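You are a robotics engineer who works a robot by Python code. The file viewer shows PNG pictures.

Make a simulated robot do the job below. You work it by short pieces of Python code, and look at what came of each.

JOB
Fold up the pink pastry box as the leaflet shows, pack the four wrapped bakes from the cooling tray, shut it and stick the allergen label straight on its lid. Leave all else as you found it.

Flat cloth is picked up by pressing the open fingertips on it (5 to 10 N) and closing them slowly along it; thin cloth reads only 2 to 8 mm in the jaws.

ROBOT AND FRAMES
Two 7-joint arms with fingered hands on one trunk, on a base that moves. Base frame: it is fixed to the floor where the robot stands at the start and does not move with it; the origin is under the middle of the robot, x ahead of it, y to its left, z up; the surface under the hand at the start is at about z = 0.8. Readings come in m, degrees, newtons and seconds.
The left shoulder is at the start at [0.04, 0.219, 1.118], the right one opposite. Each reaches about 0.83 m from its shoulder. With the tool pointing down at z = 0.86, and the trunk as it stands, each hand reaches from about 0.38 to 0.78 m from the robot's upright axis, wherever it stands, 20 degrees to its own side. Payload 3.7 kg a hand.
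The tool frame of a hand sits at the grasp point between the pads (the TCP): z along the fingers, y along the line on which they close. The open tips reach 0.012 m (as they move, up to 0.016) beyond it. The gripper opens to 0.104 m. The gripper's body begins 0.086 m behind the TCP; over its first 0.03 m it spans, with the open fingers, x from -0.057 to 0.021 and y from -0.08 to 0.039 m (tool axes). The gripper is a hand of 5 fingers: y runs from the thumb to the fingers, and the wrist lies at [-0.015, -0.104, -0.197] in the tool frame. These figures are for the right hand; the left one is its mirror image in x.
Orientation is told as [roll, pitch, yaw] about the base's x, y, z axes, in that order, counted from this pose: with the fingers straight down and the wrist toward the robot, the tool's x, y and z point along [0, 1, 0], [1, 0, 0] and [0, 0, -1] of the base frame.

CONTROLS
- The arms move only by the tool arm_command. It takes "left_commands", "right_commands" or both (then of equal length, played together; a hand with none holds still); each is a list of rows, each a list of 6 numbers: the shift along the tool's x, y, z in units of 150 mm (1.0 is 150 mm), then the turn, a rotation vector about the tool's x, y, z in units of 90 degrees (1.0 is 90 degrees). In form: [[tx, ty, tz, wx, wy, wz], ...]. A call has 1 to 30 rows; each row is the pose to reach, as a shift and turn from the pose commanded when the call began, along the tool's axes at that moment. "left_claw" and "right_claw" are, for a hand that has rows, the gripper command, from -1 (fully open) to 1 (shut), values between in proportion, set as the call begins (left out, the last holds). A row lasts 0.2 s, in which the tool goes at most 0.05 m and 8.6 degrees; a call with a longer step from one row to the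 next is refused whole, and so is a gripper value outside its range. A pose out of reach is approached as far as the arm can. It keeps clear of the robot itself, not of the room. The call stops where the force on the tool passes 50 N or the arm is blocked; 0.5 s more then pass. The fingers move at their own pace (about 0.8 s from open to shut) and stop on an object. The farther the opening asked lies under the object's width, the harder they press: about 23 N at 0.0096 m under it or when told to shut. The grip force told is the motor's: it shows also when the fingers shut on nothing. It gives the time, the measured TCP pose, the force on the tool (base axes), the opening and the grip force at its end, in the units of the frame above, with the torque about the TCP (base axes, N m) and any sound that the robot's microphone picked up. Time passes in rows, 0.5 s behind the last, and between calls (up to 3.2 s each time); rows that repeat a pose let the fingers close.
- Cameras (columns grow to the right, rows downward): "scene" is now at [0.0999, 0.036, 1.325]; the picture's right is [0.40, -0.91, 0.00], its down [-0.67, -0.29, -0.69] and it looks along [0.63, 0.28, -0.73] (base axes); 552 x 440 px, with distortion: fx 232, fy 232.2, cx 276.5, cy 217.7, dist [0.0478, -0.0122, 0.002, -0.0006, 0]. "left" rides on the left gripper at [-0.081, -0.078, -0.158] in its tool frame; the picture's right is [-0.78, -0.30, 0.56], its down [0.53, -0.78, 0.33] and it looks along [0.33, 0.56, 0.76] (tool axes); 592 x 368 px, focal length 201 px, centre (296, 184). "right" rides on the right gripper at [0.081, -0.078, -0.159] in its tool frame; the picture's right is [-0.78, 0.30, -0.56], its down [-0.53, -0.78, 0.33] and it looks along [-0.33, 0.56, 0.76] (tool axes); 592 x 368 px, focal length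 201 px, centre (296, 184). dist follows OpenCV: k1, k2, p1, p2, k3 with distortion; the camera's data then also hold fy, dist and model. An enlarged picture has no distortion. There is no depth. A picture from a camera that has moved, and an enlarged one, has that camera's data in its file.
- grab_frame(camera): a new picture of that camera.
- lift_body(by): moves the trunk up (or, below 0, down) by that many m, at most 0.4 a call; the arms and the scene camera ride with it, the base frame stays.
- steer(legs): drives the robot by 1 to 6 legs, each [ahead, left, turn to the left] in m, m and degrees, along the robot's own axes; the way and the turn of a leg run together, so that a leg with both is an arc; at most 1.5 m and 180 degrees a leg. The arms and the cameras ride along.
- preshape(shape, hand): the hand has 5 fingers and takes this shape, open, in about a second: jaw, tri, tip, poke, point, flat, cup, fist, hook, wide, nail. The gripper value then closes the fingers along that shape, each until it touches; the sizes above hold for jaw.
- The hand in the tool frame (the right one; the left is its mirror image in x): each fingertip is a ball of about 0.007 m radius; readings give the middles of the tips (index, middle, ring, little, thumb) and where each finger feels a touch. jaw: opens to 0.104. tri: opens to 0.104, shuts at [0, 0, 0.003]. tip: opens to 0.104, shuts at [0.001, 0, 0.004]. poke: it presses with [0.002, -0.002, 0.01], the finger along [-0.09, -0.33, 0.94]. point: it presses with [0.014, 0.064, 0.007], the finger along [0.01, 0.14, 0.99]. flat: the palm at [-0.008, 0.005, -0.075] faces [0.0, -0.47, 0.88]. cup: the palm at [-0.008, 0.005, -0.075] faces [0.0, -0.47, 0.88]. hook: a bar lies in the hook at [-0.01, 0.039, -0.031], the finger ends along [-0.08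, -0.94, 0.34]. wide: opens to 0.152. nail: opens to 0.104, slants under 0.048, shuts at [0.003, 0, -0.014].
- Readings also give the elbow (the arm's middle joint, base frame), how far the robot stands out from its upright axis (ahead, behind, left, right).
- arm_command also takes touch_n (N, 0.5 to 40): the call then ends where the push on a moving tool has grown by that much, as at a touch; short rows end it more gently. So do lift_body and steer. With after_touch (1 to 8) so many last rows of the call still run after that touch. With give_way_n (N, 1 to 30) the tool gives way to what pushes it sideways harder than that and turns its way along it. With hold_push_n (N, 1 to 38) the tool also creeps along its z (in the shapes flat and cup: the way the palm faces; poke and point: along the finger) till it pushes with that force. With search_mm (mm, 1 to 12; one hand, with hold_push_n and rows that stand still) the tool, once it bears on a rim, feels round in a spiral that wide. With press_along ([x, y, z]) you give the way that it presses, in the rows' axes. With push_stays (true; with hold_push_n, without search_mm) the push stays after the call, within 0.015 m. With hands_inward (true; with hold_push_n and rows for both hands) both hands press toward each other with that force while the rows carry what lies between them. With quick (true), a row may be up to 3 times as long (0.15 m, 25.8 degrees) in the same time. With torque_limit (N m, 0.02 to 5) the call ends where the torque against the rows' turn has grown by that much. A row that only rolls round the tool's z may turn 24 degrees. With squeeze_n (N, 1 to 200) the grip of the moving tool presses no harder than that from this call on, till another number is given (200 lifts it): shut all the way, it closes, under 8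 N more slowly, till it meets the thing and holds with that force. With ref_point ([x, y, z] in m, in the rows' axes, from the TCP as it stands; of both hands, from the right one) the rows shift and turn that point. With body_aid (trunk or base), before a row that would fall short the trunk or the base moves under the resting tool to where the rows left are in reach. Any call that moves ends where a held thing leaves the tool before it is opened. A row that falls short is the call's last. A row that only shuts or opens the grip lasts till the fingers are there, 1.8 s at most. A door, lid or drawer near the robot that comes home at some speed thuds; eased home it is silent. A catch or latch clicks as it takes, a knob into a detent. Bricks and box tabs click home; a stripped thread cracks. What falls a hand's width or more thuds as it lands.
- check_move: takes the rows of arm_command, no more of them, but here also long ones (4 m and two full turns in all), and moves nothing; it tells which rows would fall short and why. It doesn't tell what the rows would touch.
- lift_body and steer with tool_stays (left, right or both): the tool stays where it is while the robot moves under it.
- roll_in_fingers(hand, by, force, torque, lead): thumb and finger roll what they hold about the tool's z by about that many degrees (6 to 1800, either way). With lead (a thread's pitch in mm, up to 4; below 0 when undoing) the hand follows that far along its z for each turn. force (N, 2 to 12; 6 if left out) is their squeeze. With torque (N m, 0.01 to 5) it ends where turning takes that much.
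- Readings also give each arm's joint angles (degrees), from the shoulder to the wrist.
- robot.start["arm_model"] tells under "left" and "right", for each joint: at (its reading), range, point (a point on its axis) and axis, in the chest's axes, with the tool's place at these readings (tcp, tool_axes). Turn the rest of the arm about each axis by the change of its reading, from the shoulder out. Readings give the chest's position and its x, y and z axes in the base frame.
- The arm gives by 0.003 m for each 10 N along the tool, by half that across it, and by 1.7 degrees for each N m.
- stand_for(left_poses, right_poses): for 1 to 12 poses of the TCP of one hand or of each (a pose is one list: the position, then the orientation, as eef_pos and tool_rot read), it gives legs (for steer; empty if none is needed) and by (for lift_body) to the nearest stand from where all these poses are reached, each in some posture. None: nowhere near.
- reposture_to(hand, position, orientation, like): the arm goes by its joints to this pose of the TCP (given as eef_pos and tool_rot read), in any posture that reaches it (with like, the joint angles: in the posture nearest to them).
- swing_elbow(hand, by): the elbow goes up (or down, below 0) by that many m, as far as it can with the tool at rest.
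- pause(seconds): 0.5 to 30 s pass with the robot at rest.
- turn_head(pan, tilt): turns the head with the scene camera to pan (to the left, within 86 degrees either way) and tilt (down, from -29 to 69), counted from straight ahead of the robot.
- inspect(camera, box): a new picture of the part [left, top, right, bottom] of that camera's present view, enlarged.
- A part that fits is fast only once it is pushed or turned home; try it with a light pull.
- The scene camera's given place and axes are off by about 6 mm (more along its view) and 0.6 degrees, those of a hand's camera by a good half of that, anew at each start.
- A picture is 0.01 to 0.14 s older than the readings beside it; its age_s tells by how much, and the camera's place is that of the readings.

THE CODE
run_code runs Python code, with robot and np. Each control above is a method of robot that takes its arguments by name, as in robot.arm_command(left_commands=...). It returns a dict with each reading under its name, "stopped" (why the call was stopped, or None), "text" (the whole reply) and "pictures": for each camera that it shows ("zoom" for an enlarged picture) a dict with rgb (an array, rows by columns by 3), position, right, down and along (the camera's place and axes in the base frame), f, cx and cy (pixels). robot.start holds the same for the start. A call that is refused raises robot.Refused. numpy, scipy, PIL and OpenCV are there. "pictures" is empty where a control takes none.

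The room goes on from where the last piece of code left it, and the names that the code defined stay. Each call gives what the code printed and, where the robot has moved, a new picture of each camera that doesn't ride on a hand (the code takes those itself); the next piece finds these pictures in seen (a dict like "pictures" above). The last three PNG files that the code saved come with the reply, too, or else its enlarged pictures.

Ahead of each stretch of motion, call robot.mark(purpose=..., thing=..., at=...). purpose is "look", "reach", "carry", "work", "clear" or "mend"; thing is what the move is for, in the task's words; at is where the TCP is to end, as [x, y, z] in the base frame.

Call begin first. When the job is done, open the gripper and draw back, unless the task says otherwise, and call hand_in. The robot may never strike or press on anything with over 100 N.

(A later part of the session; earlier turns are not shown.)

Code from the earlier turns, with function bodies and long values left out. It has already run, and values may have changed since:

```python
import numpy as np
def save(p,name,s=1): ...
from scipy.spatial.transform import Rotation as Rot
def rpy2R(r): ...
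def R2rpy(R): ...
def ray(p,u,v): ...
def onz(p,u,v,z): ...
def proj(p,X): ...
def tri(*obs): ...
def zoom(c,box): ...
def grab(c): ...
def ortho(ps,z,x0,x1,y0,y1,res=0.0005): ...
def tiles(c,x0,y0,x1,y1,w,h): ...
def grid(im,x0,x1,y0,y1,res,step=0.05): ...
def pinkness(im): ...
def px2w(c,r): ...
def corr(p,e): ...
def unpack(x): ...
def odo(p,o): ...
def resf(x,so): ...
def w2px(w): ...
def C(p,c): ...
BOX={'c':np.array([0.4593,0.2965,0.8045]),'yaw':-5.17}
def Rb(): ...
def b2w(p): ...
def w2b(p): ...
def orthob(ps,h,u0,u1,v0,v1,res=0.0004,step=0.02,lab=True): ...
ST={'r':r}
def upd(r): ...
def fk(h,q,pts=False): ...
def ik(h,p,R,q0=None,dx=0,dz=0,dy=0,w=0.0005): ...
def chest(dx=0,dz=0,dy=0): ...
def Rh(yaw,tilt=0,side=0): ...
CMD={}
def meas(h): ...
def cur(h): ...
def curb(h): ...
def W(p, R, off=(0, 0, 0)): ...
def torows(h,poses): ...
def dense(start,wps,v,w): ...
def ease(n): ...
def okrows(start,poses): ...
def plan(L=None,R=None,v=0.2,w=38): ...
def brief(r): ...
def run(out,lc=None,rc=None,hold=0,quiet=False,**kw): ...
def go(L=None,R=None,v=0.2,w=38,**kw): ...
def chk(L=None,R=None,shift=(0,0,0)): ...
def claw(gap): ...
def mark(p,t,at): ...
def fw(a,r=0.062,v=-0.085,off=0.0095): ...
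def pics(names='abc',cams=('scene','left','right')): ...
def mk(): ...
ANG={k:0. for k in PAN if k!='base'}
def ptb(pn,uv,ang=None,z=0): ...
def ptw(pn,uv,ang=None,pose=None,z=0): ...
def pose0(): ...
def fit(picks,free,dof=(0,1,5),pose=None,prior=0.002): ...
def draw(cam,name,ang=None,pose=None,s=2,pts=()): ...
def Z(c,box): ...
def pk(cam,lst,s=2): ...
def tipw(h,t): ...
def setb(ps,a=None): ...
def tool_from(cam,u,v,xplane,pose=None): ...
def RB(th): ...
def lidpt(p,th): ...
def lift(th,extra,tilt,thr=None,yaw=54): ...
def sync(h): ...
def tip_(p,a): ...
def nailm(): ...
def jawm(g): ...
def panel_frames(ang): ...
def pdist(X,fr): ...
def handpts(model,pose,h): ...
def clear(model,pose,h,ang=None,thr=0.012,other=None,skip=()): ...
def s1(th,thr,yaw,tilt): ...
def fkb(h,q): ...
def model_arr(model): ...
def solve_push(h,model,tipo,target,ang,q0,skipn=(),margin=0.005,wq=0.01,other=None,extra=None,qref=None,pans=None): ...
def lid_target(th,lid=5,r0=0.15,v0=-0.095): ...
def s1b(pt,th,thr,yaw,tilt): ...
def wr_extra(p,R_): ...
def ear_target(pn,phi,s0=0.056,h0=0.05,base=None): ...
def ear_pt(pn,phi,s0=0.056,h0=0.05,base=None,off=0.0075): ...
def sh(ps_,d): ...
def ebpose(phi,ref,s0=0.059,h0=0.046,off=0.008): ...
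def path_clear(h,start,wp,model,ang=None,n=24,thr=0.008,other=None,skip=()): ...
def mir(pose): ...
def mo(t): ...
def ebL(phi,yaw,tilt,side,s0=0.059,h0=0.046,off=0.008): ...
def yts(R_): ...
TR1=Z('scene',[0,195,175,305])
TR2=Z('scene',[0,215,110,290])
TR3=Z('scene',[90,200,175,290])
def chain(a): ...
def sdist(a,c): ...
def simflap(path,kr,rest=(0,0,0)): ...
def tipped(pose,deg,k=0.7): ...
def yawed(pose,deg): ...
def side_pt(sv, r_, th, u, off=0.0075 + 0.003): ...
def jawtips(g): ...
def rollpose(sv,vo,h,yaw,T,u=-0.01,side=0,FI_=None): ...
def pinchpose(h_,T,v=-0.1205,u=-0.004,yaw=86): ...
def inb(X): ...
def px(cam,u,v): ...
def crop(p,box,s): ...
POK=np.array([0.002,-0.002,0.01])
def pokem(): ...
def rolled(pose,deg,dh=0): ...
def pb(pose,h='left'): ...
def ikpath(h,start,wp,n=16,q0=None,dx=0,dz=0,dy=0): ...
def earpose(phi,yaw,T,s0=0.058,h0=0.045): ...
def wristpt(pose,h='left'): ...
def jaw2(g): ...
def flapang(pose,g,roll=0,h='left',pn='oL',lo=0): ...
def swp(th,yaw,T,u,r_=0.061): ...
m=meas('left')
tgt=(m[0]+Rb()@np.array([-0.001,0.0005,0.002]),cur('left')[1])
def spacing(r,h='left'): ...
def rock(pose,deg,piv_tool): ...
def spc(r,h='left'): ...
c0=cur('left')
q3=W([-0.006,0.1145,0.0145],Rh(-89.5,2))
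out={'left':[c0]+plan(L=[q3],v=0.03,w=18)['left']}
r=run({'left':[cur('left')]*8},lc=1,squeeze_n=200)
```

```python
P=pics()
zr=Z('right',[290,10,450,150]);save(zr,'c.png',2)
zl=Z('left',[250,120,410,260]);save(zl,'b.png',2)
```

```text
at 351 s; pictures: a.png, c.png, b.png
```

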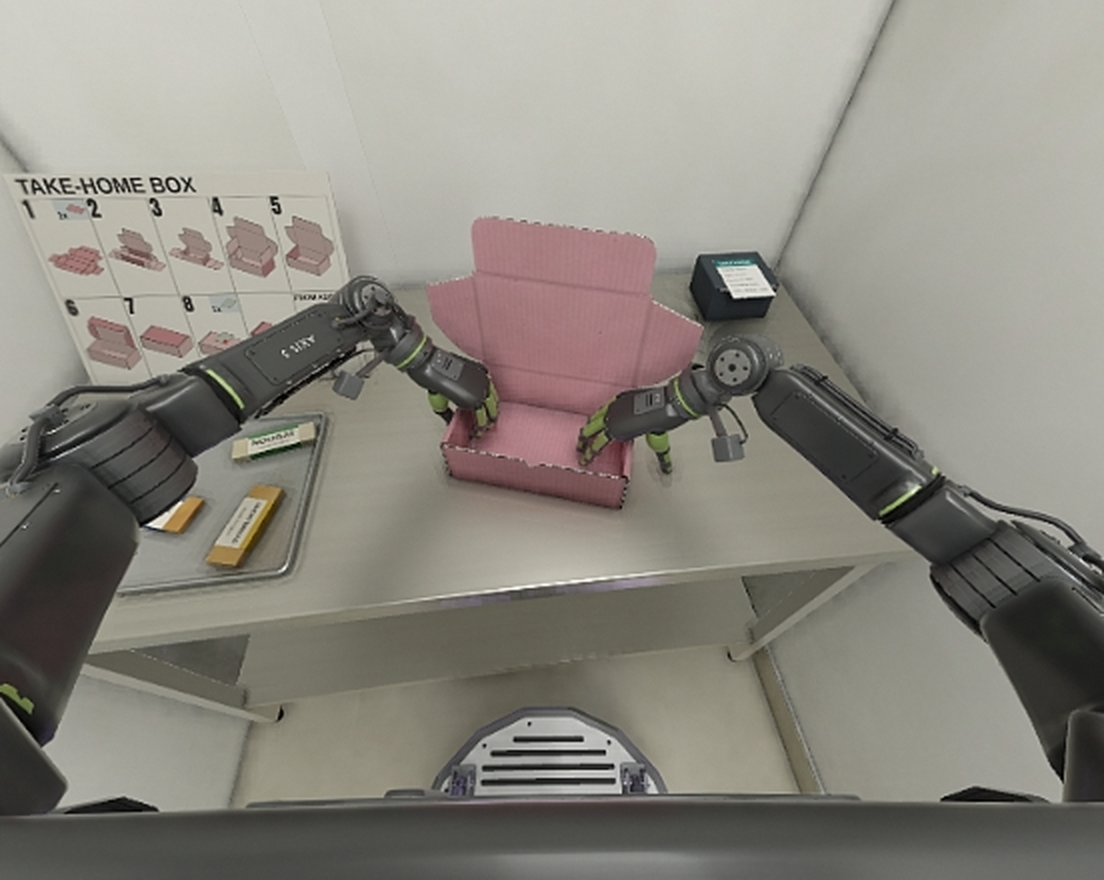

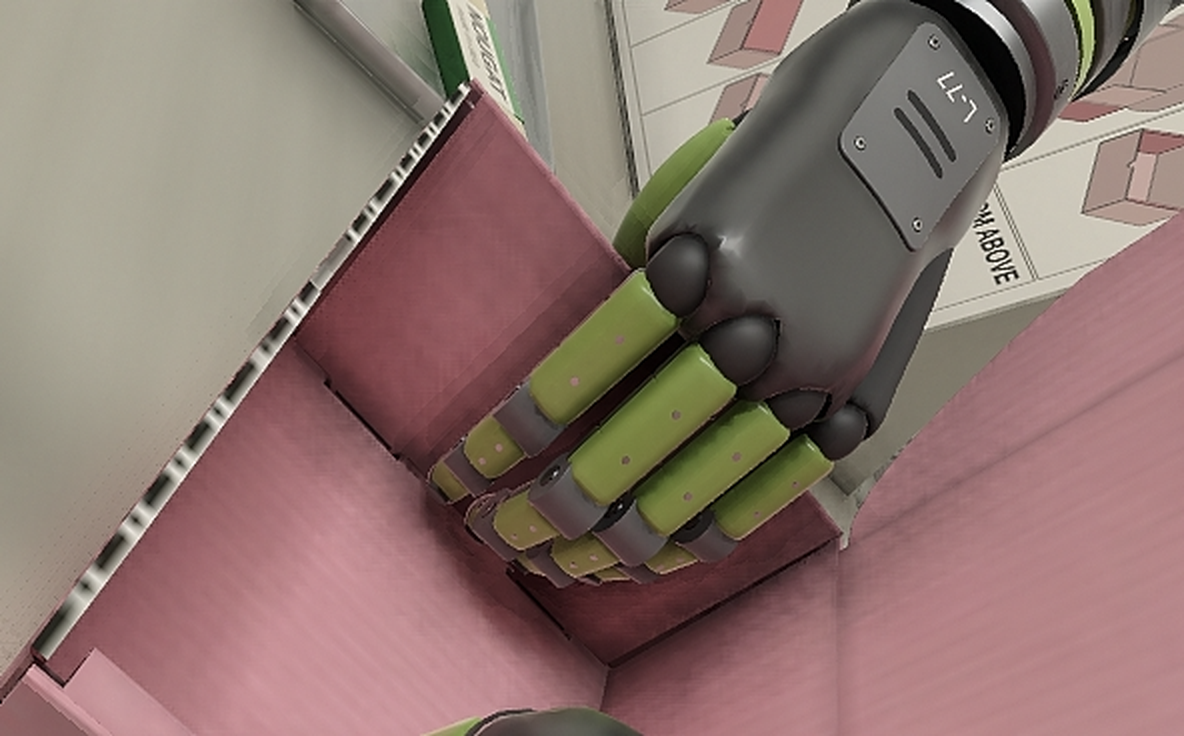

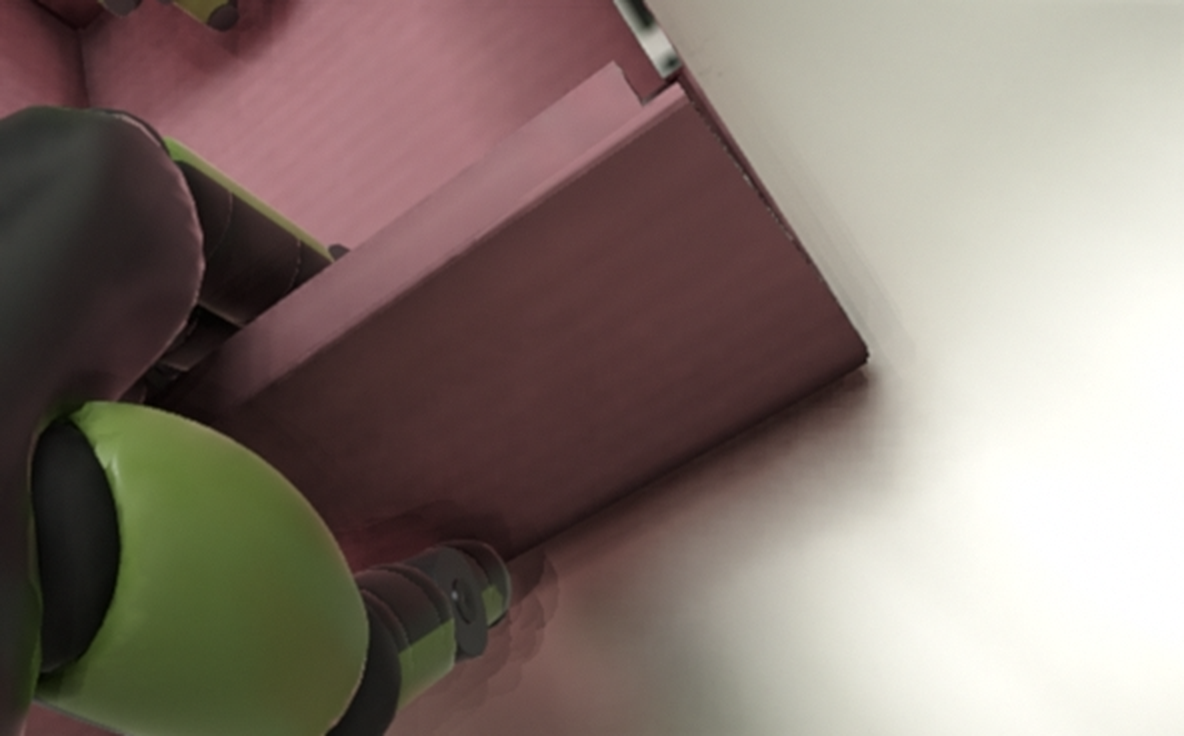

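```python
CMD.pop('right',None);print(sync('right')@Rb(),sync('left')@Rb())
ANG.update(oL=90,sL=65,iL=115,B=89,F=87.5)
oth=handpts(jaw2(0.0098),meas('left'),'left')
u1=W([-0.014,-0.119,0.06],Rh(90,2));u2=W([-0.025,-0.11,0.105],Rh(80,8));u3=W([-0.06,-0.04,0.125],Rh(52,18));u4=W([-0.07,0.03,0.125],Rh(34,22))
pp=W([-0.056,0.1145,0.097],Rh(28,22),POK);pq=W([-0.054,0.1155,0.084],Rh(28,22),POK)
u5=W([-0.066,0.085,0.112],Rh(29,22),POK)
path_clear('right',cur('right'),[u1,u2,u3,u4],jaw2(0.104),n=20,thr=0.012,other=oth)
print('poke')
path_clear('right',u4,[u5,pp,pq],pokem(),n=12,thr=0.012,other=oth)
chk(R=[u1,u2,u3,u4,u5,pp,pq])
ikpath('right',cur('right'),[u1,u2,u3,u4,u5,pp],n=10)
```

```text
[-0.0017 -0.004  -0.0179] [ 0.0003 -0.0053  0.0021]
 0.00 [-0.011 -0.124 -0.007] {'ixD/base': -6, 'miD/base': -7, 'riD/base': -9, 'liD/base': 0, 'hand/eFR': 6, 'handI/eFR': -2, 'hand/eBR': 4, 'handL/eBR': -2, 'hand/oR': -6, 'handI/oR': -5, 'handL/oR': -3, 'thenar/oR': 9, 'hand/sR': -10, 'handI/sR': -10, 'handL/sR': -7, 'thenar/sR': 9, 'hand/iR': -10, 'handI/iR': -10, 'handL/iR': -7, 'wrist/wR': 11, 'ixD/table': -16, 'miD/table': -16, 'riD/table': -11, 'liD/table': 3, 'thD/table': -16, 'thP/table': 4}
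 0.05 [-0.011 -0.123  0.015] {'ixD/base': 3, 'miD/base': 4, 'riD/base': 8, 'hand/sR': 8, 'handI/sR': 8, 'handL/sR': 10, 'hand/iR': 8, 'handI/iR': 8, 'handL/iR': 10, 'ixD/table': 6, 'miD/table': 7, 'riD/table': 11, 'thD/table': 6}
poke
 0.64 [-0.064  0.094  0.119] {'ixD/other': 30}
 0.73 [-0.061  0.104  0.115] {'ixD/other': 24}
 0.82 [-0.058  0.11   0.11 ] {'ixD/other': 21, 'curl/other': 27}
 0.91 [-0.056  0.112  0.104] {'ixD/sL': 12, 'ixD/iL': 12, 'ixD/other': 19, 'ixP/other': 28, 'curl/other': 21}
 1.00 [-0.055  0.113  0.094] {'ixD/eFL': 9, 'ixD/oL': 7, 'ixD/sL': 2, 'ixD/iL': 2, 'ixD/other': 19, 'ixP/other': 23, 'curl/other': 14}
every row is in reach
right fingertips at the last pose, as now bent (base frame): [[0.529, 0.487, 0.902], [0.536, 0.472, 0.902], [0.542, 0.457, 0.907], [0.539, 0.44, 0.925], [0.428, 0.438, 0.863]]
0.00 [-0.011 -0.124 -0.007] [94.  1. -1.] [ 42  34 -49  86  78 -68 -50] 0.0000 0.0
0.11 [-0.013 -0.121  0.046] [91.  2. -0.] [ 45  35 -47  92  79 -71 -41] 0.0000 0.0
0.22 [-0.02  -0.114  0.092] [84.  5. -0.] [ 44  38 -44 101  77 -70 -29] 0.0000 0.0
0.33 [-0.031 -0.103  0.111] [75. 10.  0.] [ 40  40 -41 109  70 -65 -16] 0.0000 0.0
0.44 [-0.044 -0.081  0.12 ] [66. 14.  0.] [ 36  37 -39 117  56 -64   0] 0.0000 0.0
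0.56 [-0.056 -0.054  0.124] [56. 17. -0.] [ 32  30 -40 123  38 -68  14] 0.0000 0.0
0.67 [-0.064 -0.023  0.125] [47. 19.  0.] [ 29  22 -43 125  19 -74  25] 0.0000 0.0
0.78 [-0.07   0.016  0.125] [36. 22.  0.] [ 28  11 -49 122  -1 -80  33] 0.0000 0.0
0.89 [-0.068  0.065  0.124] [30. 22.  0.] [ 30   1 -53 113 -12 -83  39] 0.0000 0.0
1.00 [-0.057  0.112  0.107] [28. 22.  0.] [ 32  -6 -55 100 -16 -79  43] 0.0000 0.0
at 351 s; pictures: scene
```

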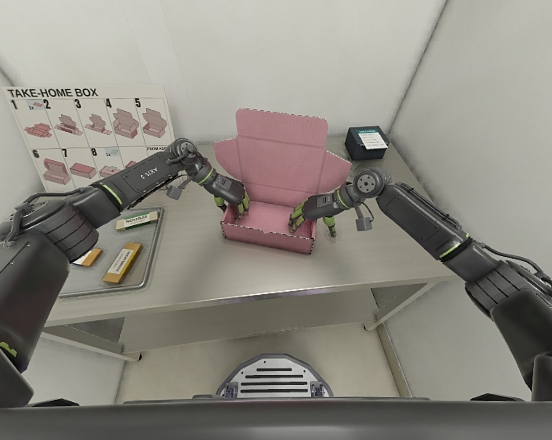

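```python
mark('reach','top of the left side wall',pq[0])
lm=(meas('left')[0],cur('left')[1])
out=plan(R=[u1,u2,u3,u4],v=0.17,w=36);n=len(out['right'])
out['left']=[lm]*n
r=run(out,lc=1,squeeze_n=14)
r=upd(robot.preshape(shape='poke',hand='right'));CMD.pop('right',None);print(sync('right')@Rb())
r=go(R=[u5,pp],v=0.1)
print(spc(r))
P=pics()
```

```text
t=354.9 stopped=None
 l p=[-0.006   0.1212  0.0117] rpy=[  0.4  -2.4 -89.3] F=[-0.5  0.3  2.7] gap=0.0086 gf=13.8 q=[ 65  27 -73  57 -72  73  97]
 r p=[-0.0702  0.0383  0.12  ] rpy=[ -2.8 -19.6  34.7] F=[ 1.3 -0.5 -0.8] gap=0.1019 gf=0.1 q=[ 35   9 -57 118  -3 -86  41]
 # left_touch: [[-0.0056, 0.004, 0.0035], [0.011, 0.0038, 0.0028], [0.0268, 0.0043, -0.0004], [0.041, 0.0039, -0.0135], [-0.0006, -0.0047, 0.0018]]
 # left joints allow a turn about the tool's z of: [40.0, -50.0]
 # right joints allow a turn about the tool's z of: [50.0, -240.0]
[ 0.002   0.     -0.0019]
t=357.9 stopped=None
 l p=[-0.006   0.1214  0.0115] rpy=[  0.4  -2.3 -89.4] F=[-0.1  1.   2.4] gap=0.0092 gf=14.0 q=[ 65  27 -73  57 -72  73  97]
 r p=[-0.0545  0.1114  0.1074] rpy=[  0.  -21.8  28. ] F=[-0.4  1.3 -0.9] gap=0.0000 gf=0.0 q=[ 40  -1 -63 101 -11 -82  52]
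 # left_touch: [[-0.0062, 0.0043, 0.0035], [0.0116, 0.0043, 0.003], [0.0268, 0.0033, -0.001], [0.0429, 0.0026, -0.013], [0.0001, -0.0049, 0.0019]]
 # right joints allow a turn about the tool's z of: [30.0, -190.0]
0.0089
at 358 s; pictures: scene, a.png, b.png, c.png
```

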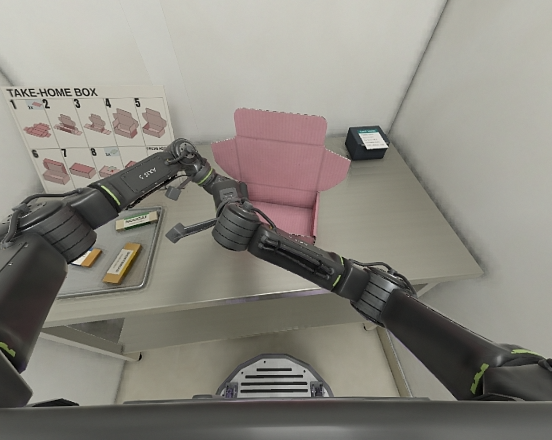

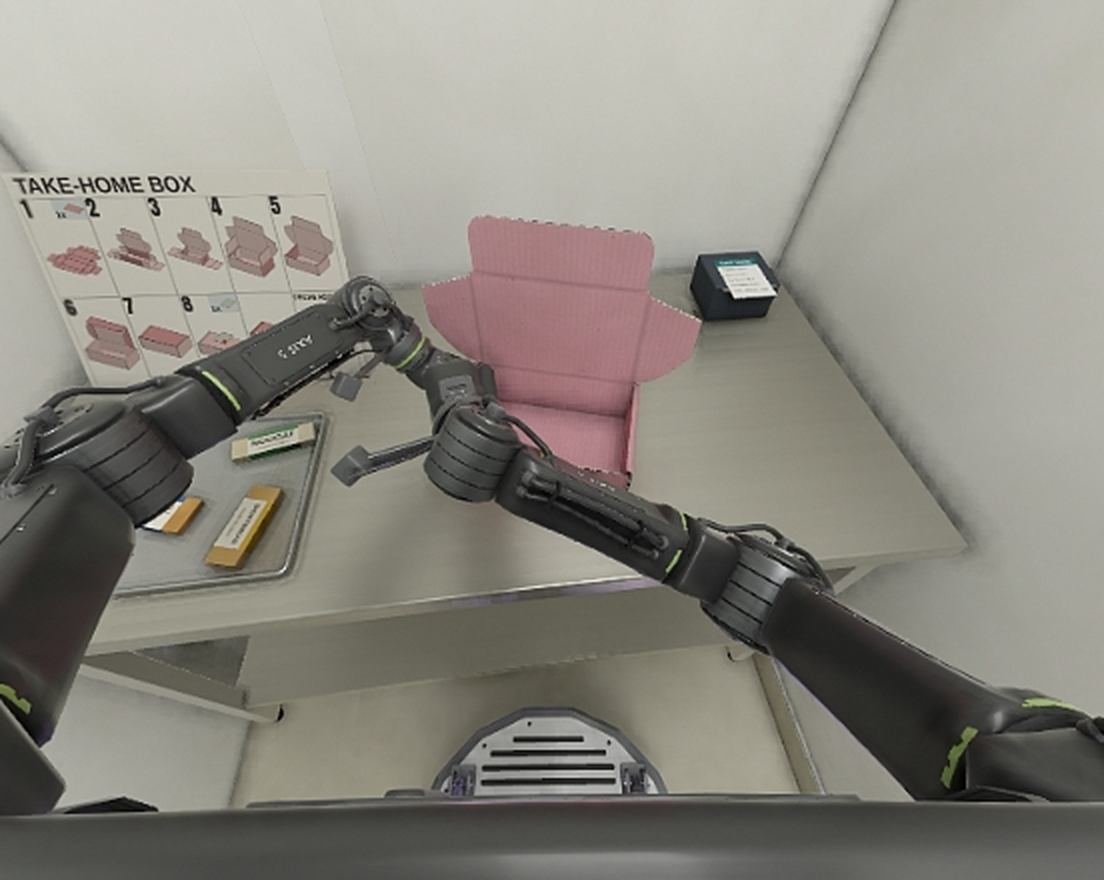

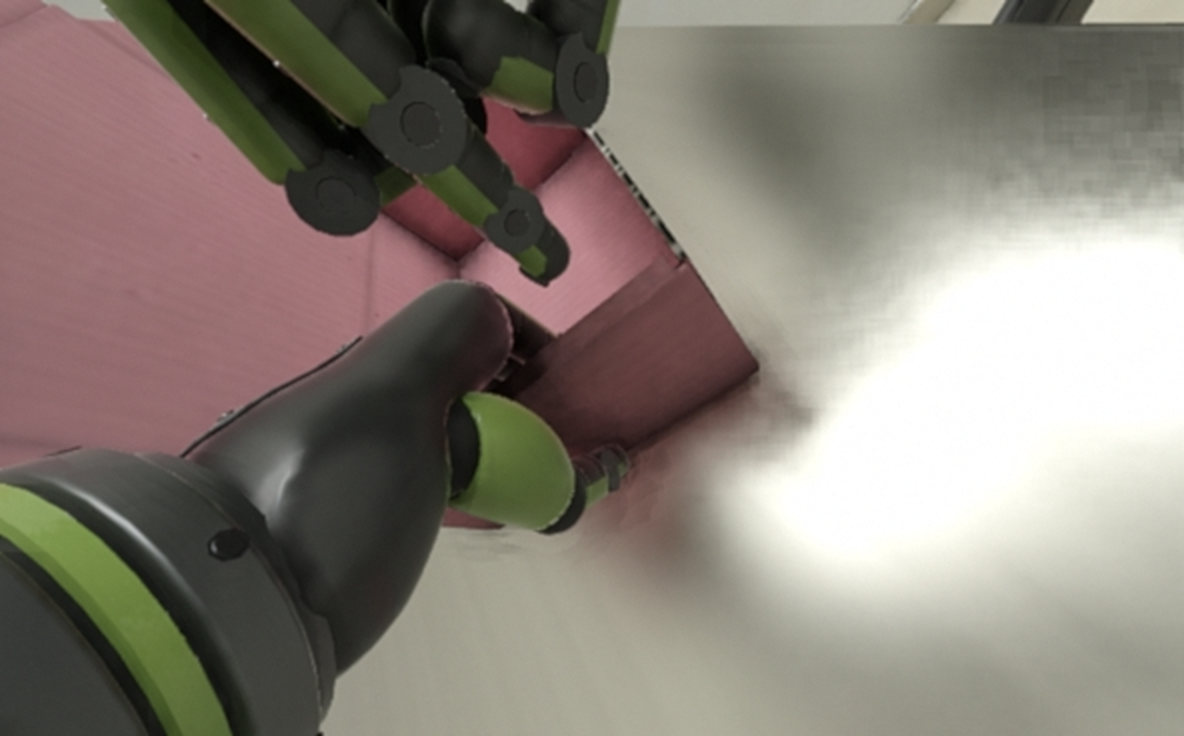

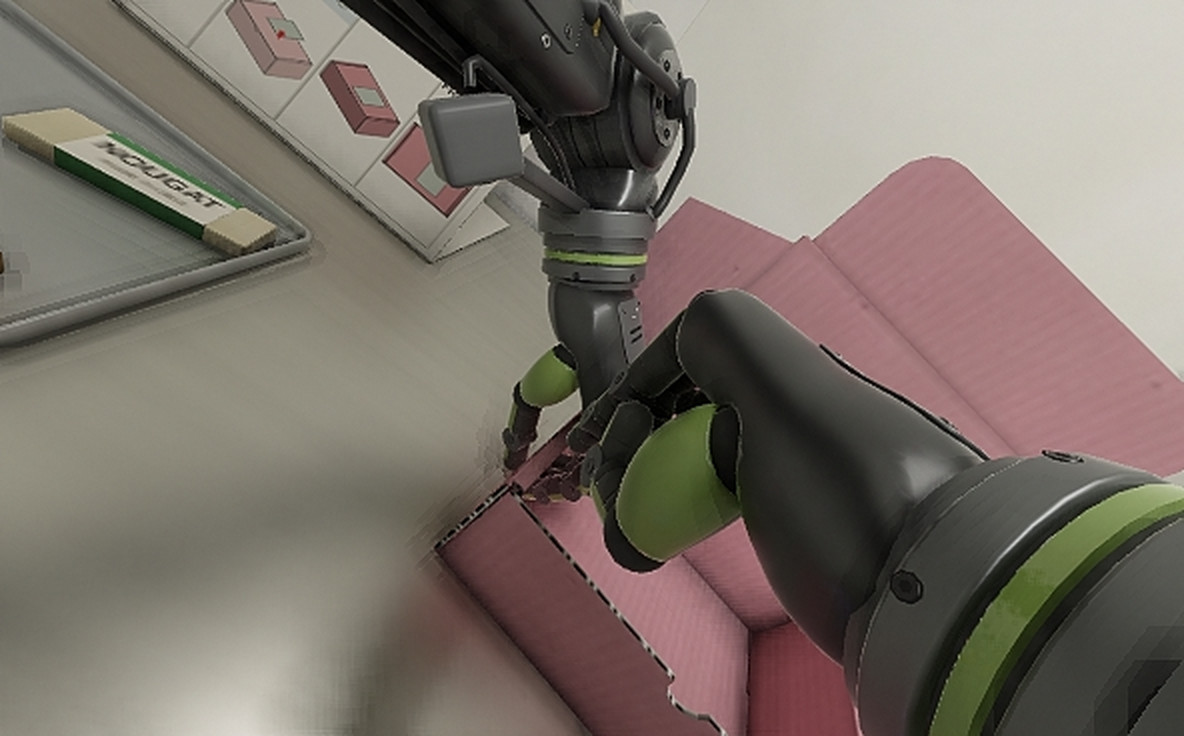

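```python
zr=Z('right',[240,180,340,260]);zl=Z('left',[250,90,370,190])
tipc=tipw('right',ST['r']['right_fingertips'][0]);print(w2b(tipc),ST['r']['right_fingertips'][0])
pts=[tipc]+[b2w([u,0.1175,0.0825]) for u in (-0.076,-0.054,-0.03)]
draw(zr,'c.png',pts=pts);draw(zl,'b.png',pts=pts)
```

```text
[-0.0542  0.1153  0.1043] [0.0033, 0.0008, 0.0037]
at 358 s; pictures: c.png, b.png
```

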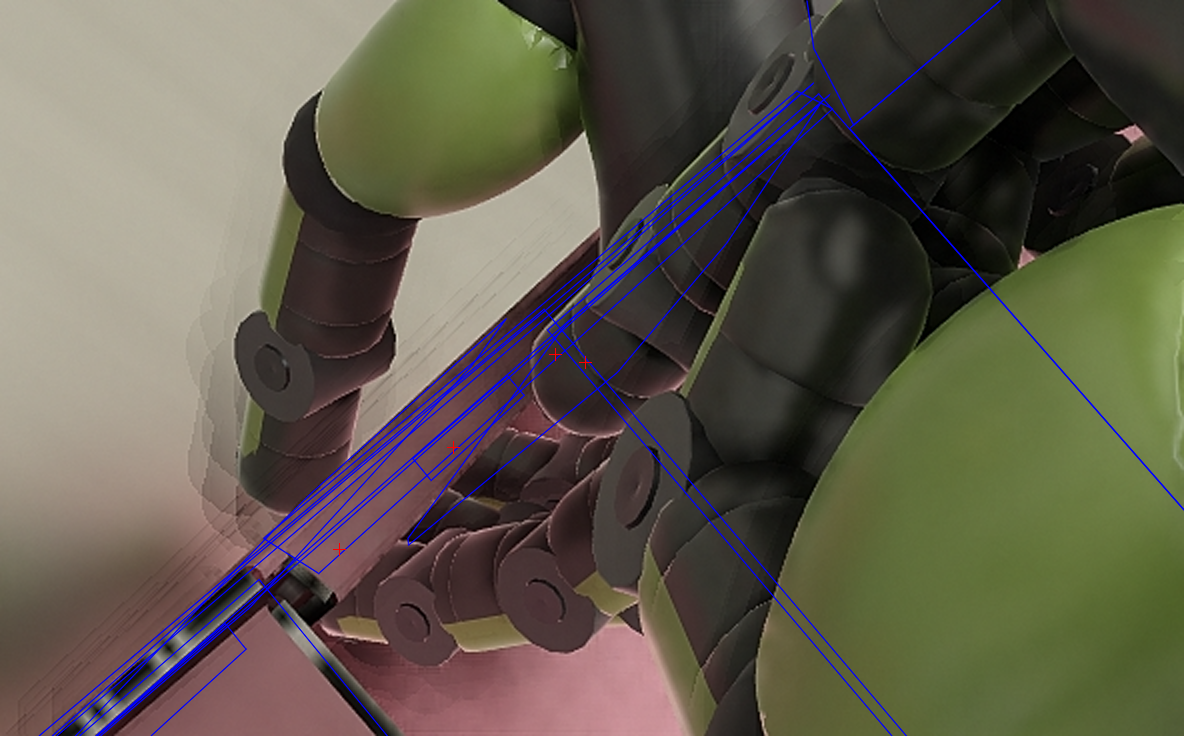

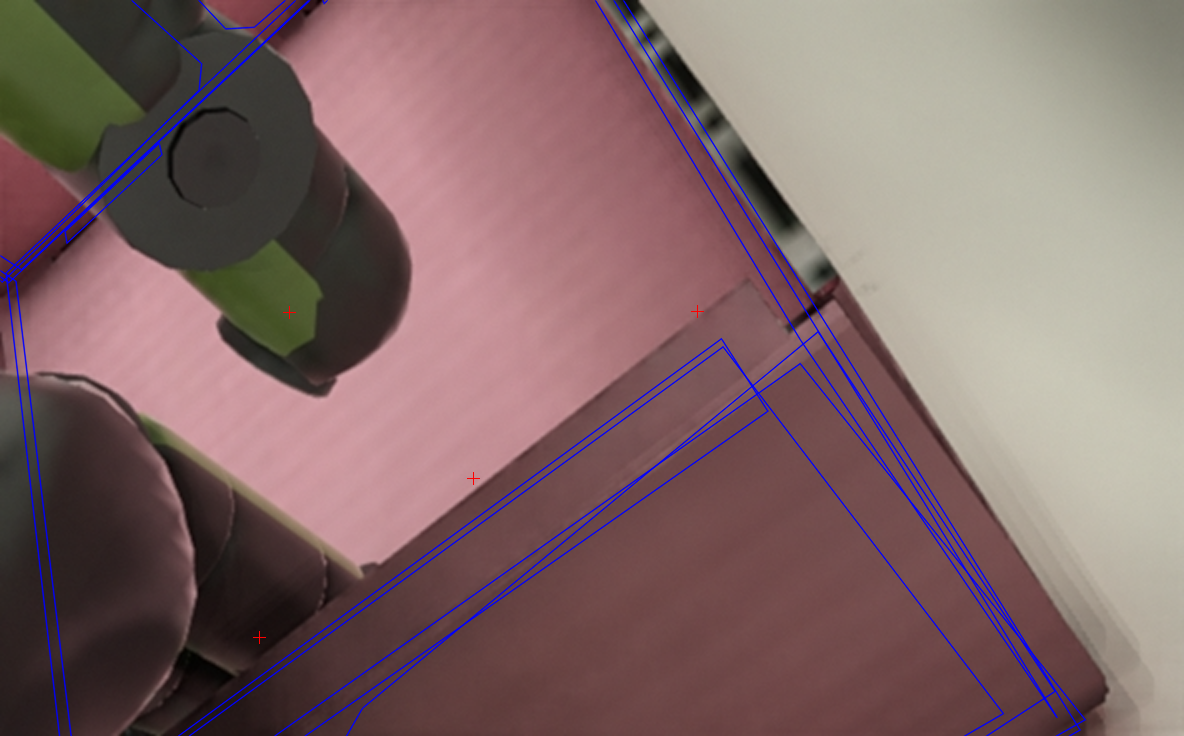

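```python
mark('work','top of the left side wall (press the tabs home)',pq[0])
tg=sh(cur('right'),(0,0.001,-0.0145))
r=go(R=[tg],v=0.04,squeeze_n=200,quiet=True)
pa=(cur('right')[1].T@np.array([0,0,-1.])).tolist()
r=run({'right':[cur('right')]*9},hold_push_n=28,press_along=pa)
print(spc(r))
```

```text
t=361.0 stopped=None
 l p=[-0.0077  0.1203  0.0125] rpy=[  0.5  -2.2 -89.3] F=[2.4 2.4 0.7] gap=0.0089 gf=14.2 q=[ 65  27 -73  56 -72  73  96]
 r p=[-0.0582  0.1134  0.0854] rpy=[  0.8 -23.5  28.1] F=[-4.2 -2.1 28.1] gap=0.0000 gf=0.0 q=[ 37   0 -64  99 -14 -77  55]
 # left_mean force: [2.36, 1.3, 0.9]
 # left_touch: [[-0.0061, 0.0033, 0.0027], [0.0114, 0.0042, 0.003], [0.0262, 0.0031, -0.0019], [0.0432, 0.0026, -0.0129], [0.0005, -0.0051, 0.0018]]
 # right_mean force: [-2.88, -1.51, 20.23]
 # right_touch: [[0.0034, 0.0045, 0.0113], -, -, -, -]
 # right joints allow a turn about the tool's z of: [20.0, -180.0]
 # heard: click, click
0.0086
at 361 s; pictures: scene
```

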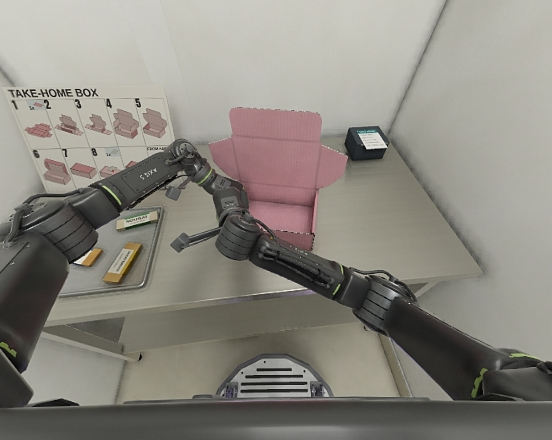

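```python
CMD.pop('right',None);print(sync('right')@Rb(),sync('left')@Rb())
BOX['c']=BOX['c']+Rb()@np.array([0,0.001,0])
w1=W([-0.066,0.105,0.125],Rh(28,23));w2=W([-0.10,0.0,0.135],Rh(30,26));w3=W([-0.085,-0.2,0.13],Rh(42,36))
chk(R=[w1,w2,w3])
old=dict(BOX);Lm=(meas('left')[0],cur('left')[1]);pl,Rl=w2b(Lm[0]),Rb().T@Lm[1]
outR=plan(R=[w1,w2,w3],v=0.2,w=36)['right']
BOX['c']=np.array([0.482,0.335,0.8035]);BOX['yaw']=7.5
Lt=W(pl+[0,0,0.0005],Rl);print(Lt[0]-Lm[0]);newB=dict(BOX);BOX.update(old)
chk(L=[Lt]);print(len(outR))
mark('clear','top of the left side wall',w3[0])
r=run({'right':outR})
mark('carry','pastry box (set it square)',Lt[0])
r=go(L=[Lt],v=0.07,w=12,lc=1,squeeze_n=200)
BOX.update(newB)
P=pics()
```

```text
[ 0.0024 -0.0012 -0.0178] [ 0.0011 -0.0006 -0.0001]
right hand would fall short: row 3 (row 3: joint 4 at its end (1 is at the shoulder); short by 0.071 m and 5.0 degrees; another posture of the arm reaches the last pose; with body_aid the robot looks for a place from which the rows are in reach)
right fingertips at the last pose, as now bent (base frame): [[0.417, 0.151, 0.94], [0.397, 0.123, 0.978], [0.401, 0.106, 0.983], [0.404, 0.094, 0.987], [0.391, 0.138, 0.973]]
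[-0.0659 -0.0046  0.0005]
every row is in reach
left fingertips at the last pose, as now bent (base frame): [[0.454, 0.442, 0.814], [0.471, 0.445, 0.814], [0.487, 0.447, 0.819], [0.503, 0.451, 0.83], [0.459, 0.463, 0.814]]
11
t=363.9 stopped=None
 l p=[-0.0064  0.1189  0.0113] rpy=[  0.3  -2.3 -89.4] F=[-1.7 -1.4  0.9] gap=0.0082 gf=14.4 q=[ 65  27 -73  56 -72  74  96]
 r p=[-0.0967 -0.109   0.1383] rpy=[ -0.4 -29.   35.1] F=[-0.4  0.5  0.3] gap=0.0000 gf=0.0 q=[ 25  45 -54 144  -2 -70  54]
 # left_touch: [[-0.0069, 0.0049, 0.0035], [0.0101, 0.0039, 0.0032], [0.0264, 0.0028, -0.0028], [0.0421, 0.0014, -0.0126], [-0.0005, -0.0052, 0.0023]]
 # right hand out of reach, approached as far as the arm can: row 9 (row 9: joint 4 at its end (1 is at the shoulder); short by 0.039 m and 3.0 degrees)
 # right joints allow a turn about the tool's z of: [80.0, -310.0]
t=365.5 stopped=None
 l p=[-0.0734  0.1071  0.0127] rpy=[  0.1  -2.3 -76.3] F=[-0.9 -0.4  0.6] gap=0.0047 gf=22.6 q=[ 59  43 -75  87 -79  57 122]
 r p=[-0.0968 -0.1076  0.137 ] rpy=[ -0.4 -29.   35.1] F=[ 0.3  0.4 -0.5] gap=0.0000 gf=0.0 q=[ 25  45 -54 144  -2 -70  54]
 # left_touch: [[-0.0075, 0.0053, 0.0034], [0.01, 0.0021, 0.0031], [0.0258, 0.0025, -0.0018], -, [0.0001, -0.0051, 0.0023]]
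 # left joints allow a turn about the tool's z of: [320.0, -30.0]
at 365 s; pictures: scene, a.png, b.png, c.png
```

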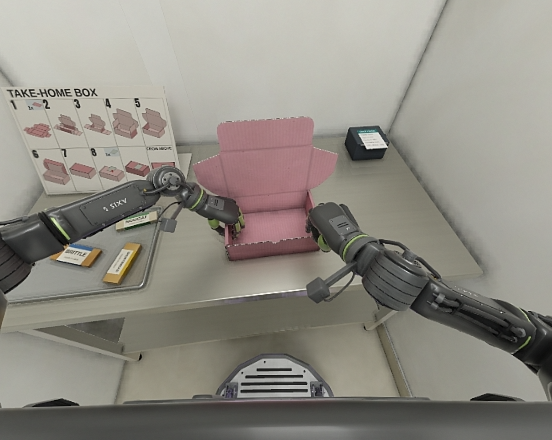

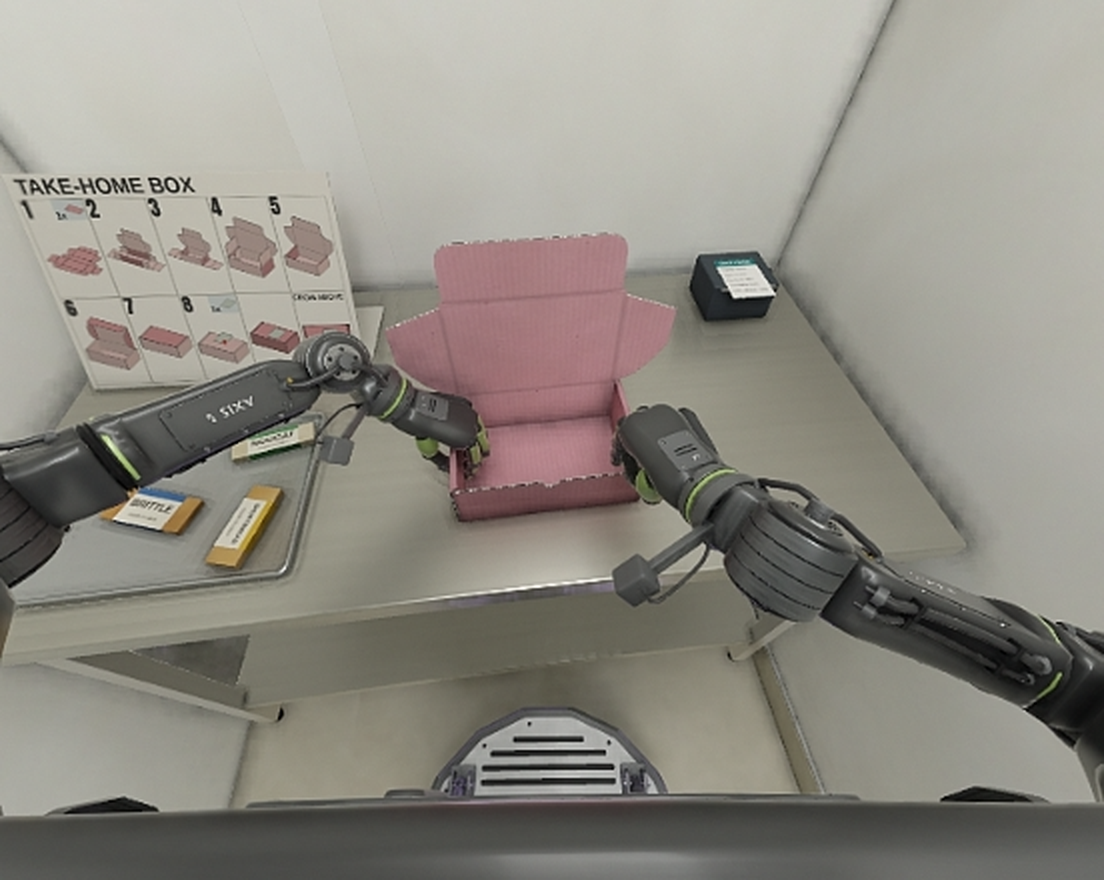

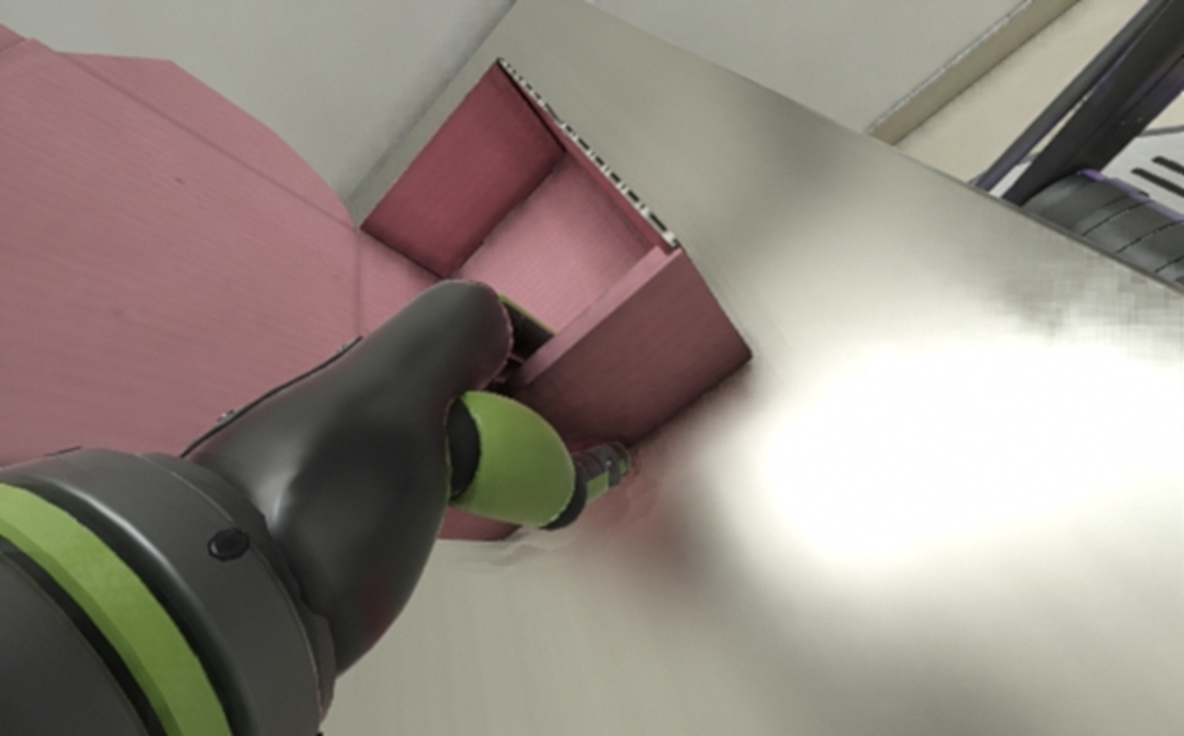

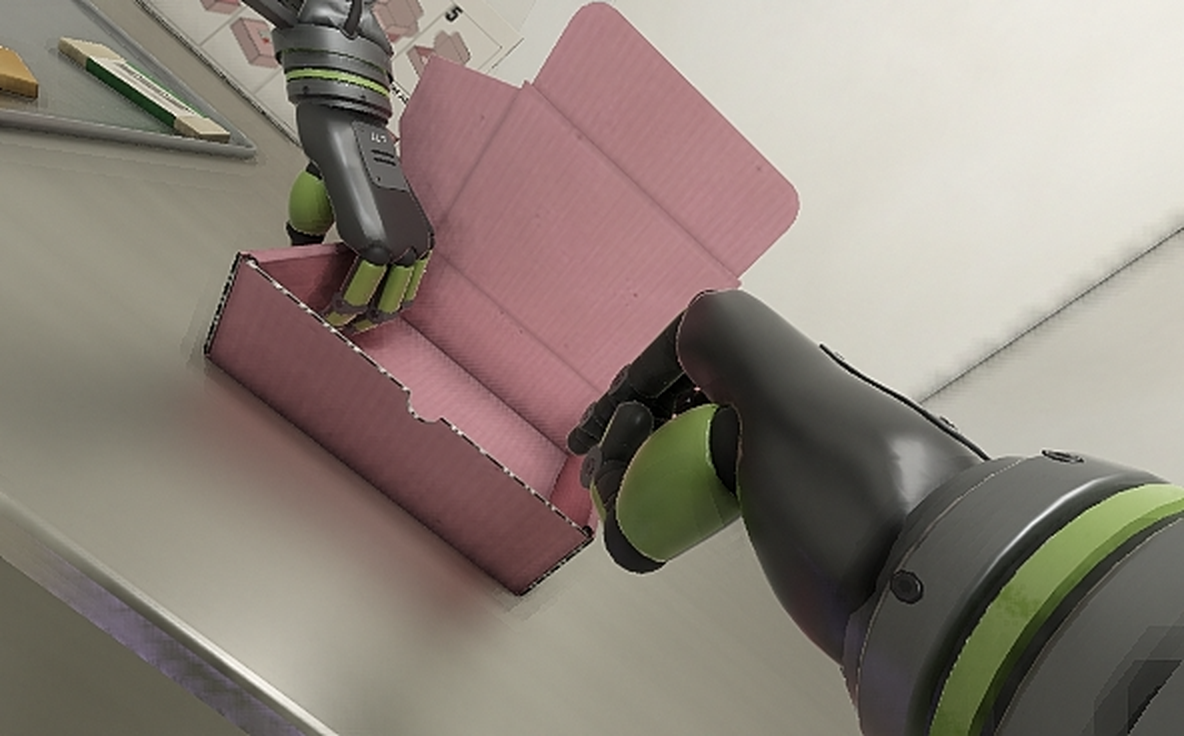

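```python
for n,t in zip('abc',[TR1,TR2,TR3]):
    print(t['position'],t['rgb'].shape,t['f']);save(t,n+'.png',2)
```

```text
[0.1046 0.2815 1.3728] (443, 552, 3) 775.3
[0.1046 0.2815 1.3728] (443, 552, 3) 1246.8
[0.1047 0.2815 1.3728] (443, 552, 3) 1157.7
at 365 s; pictures: a.png, b.png, c.png
```

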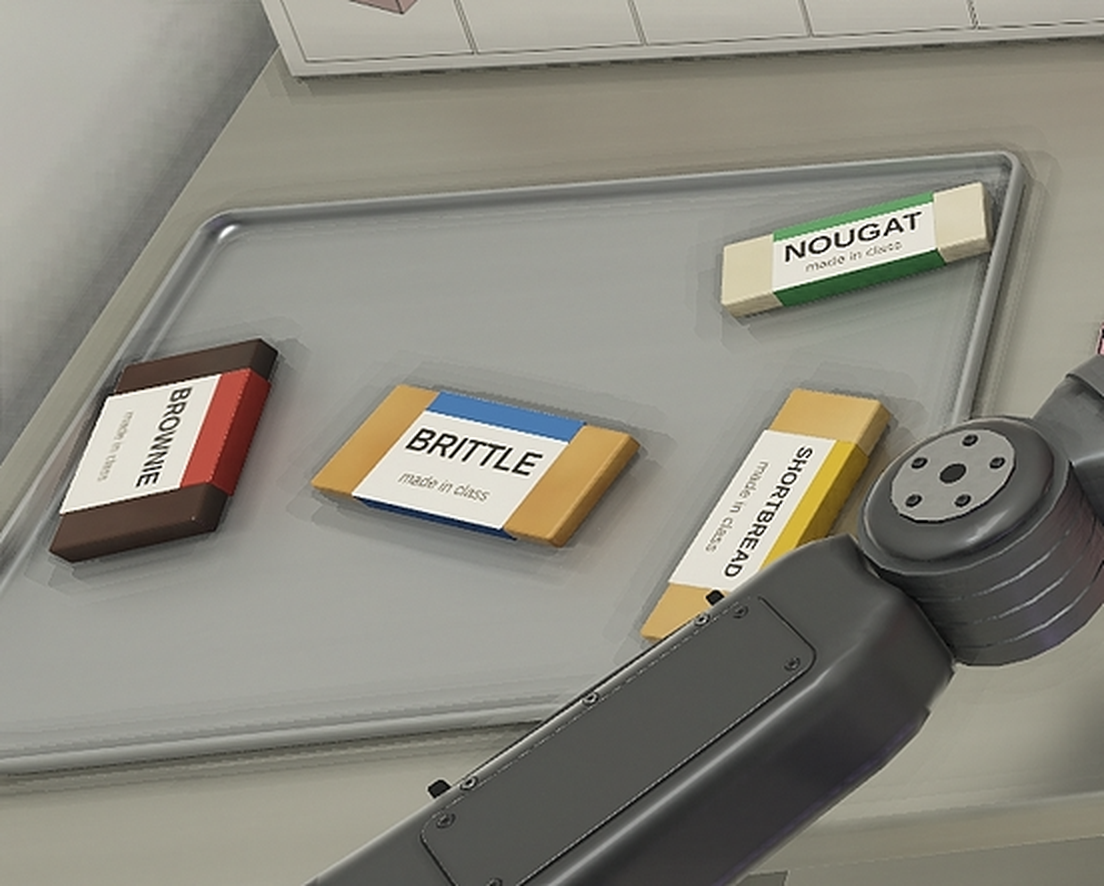

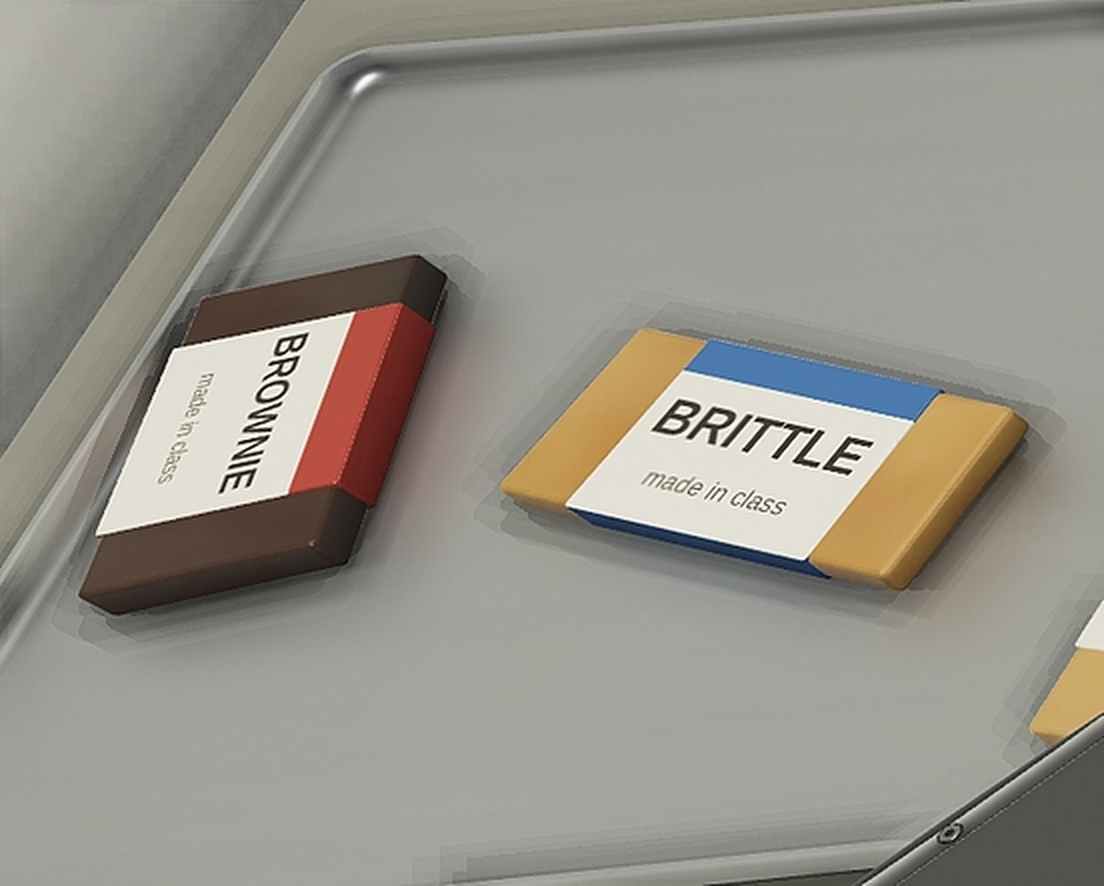

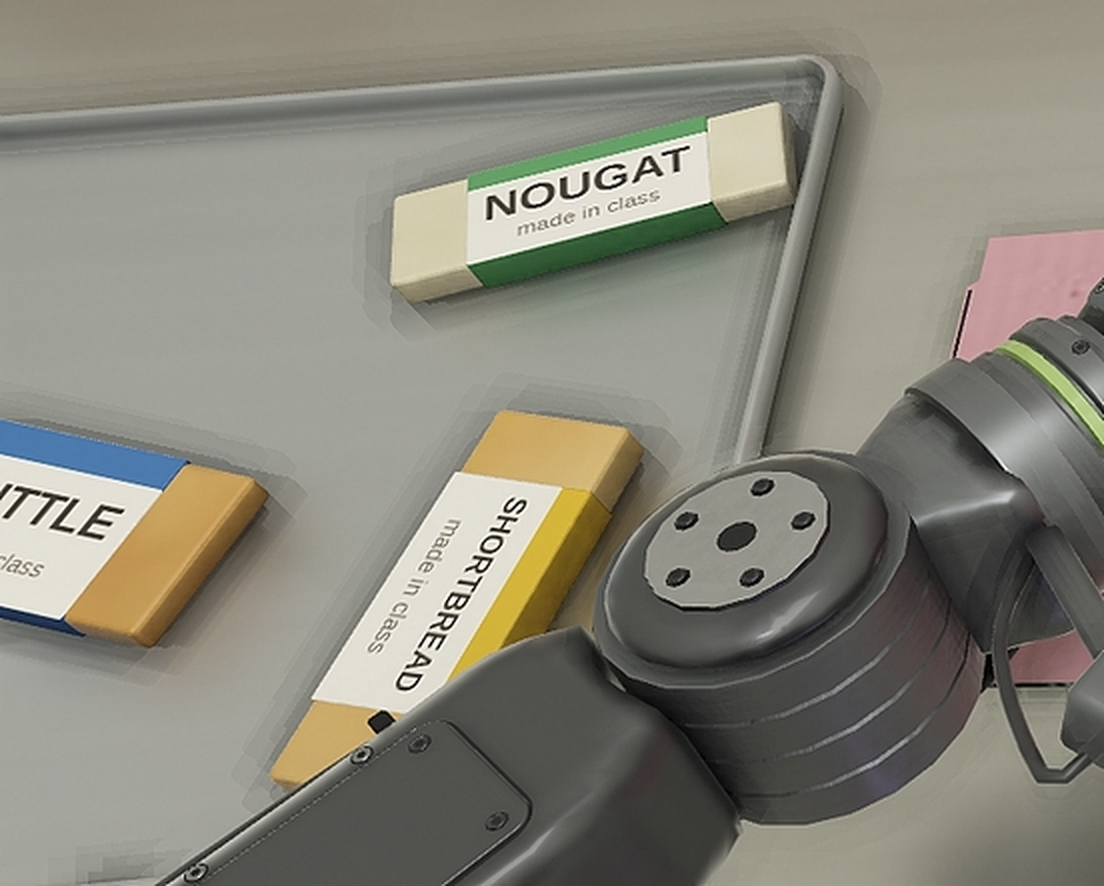

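```python
TS=Z('scene',[80,225,170,297]);save(TS,'a.png',2)
TRr=Z('right',[0,0,140,87]);save(TRr,'b.png',2)
zs=Z('scene',[180,105,350,270]);save(zs,'c.png',2)
```

```text
at 365 s; pictures: a.png, b.png, c.png
```

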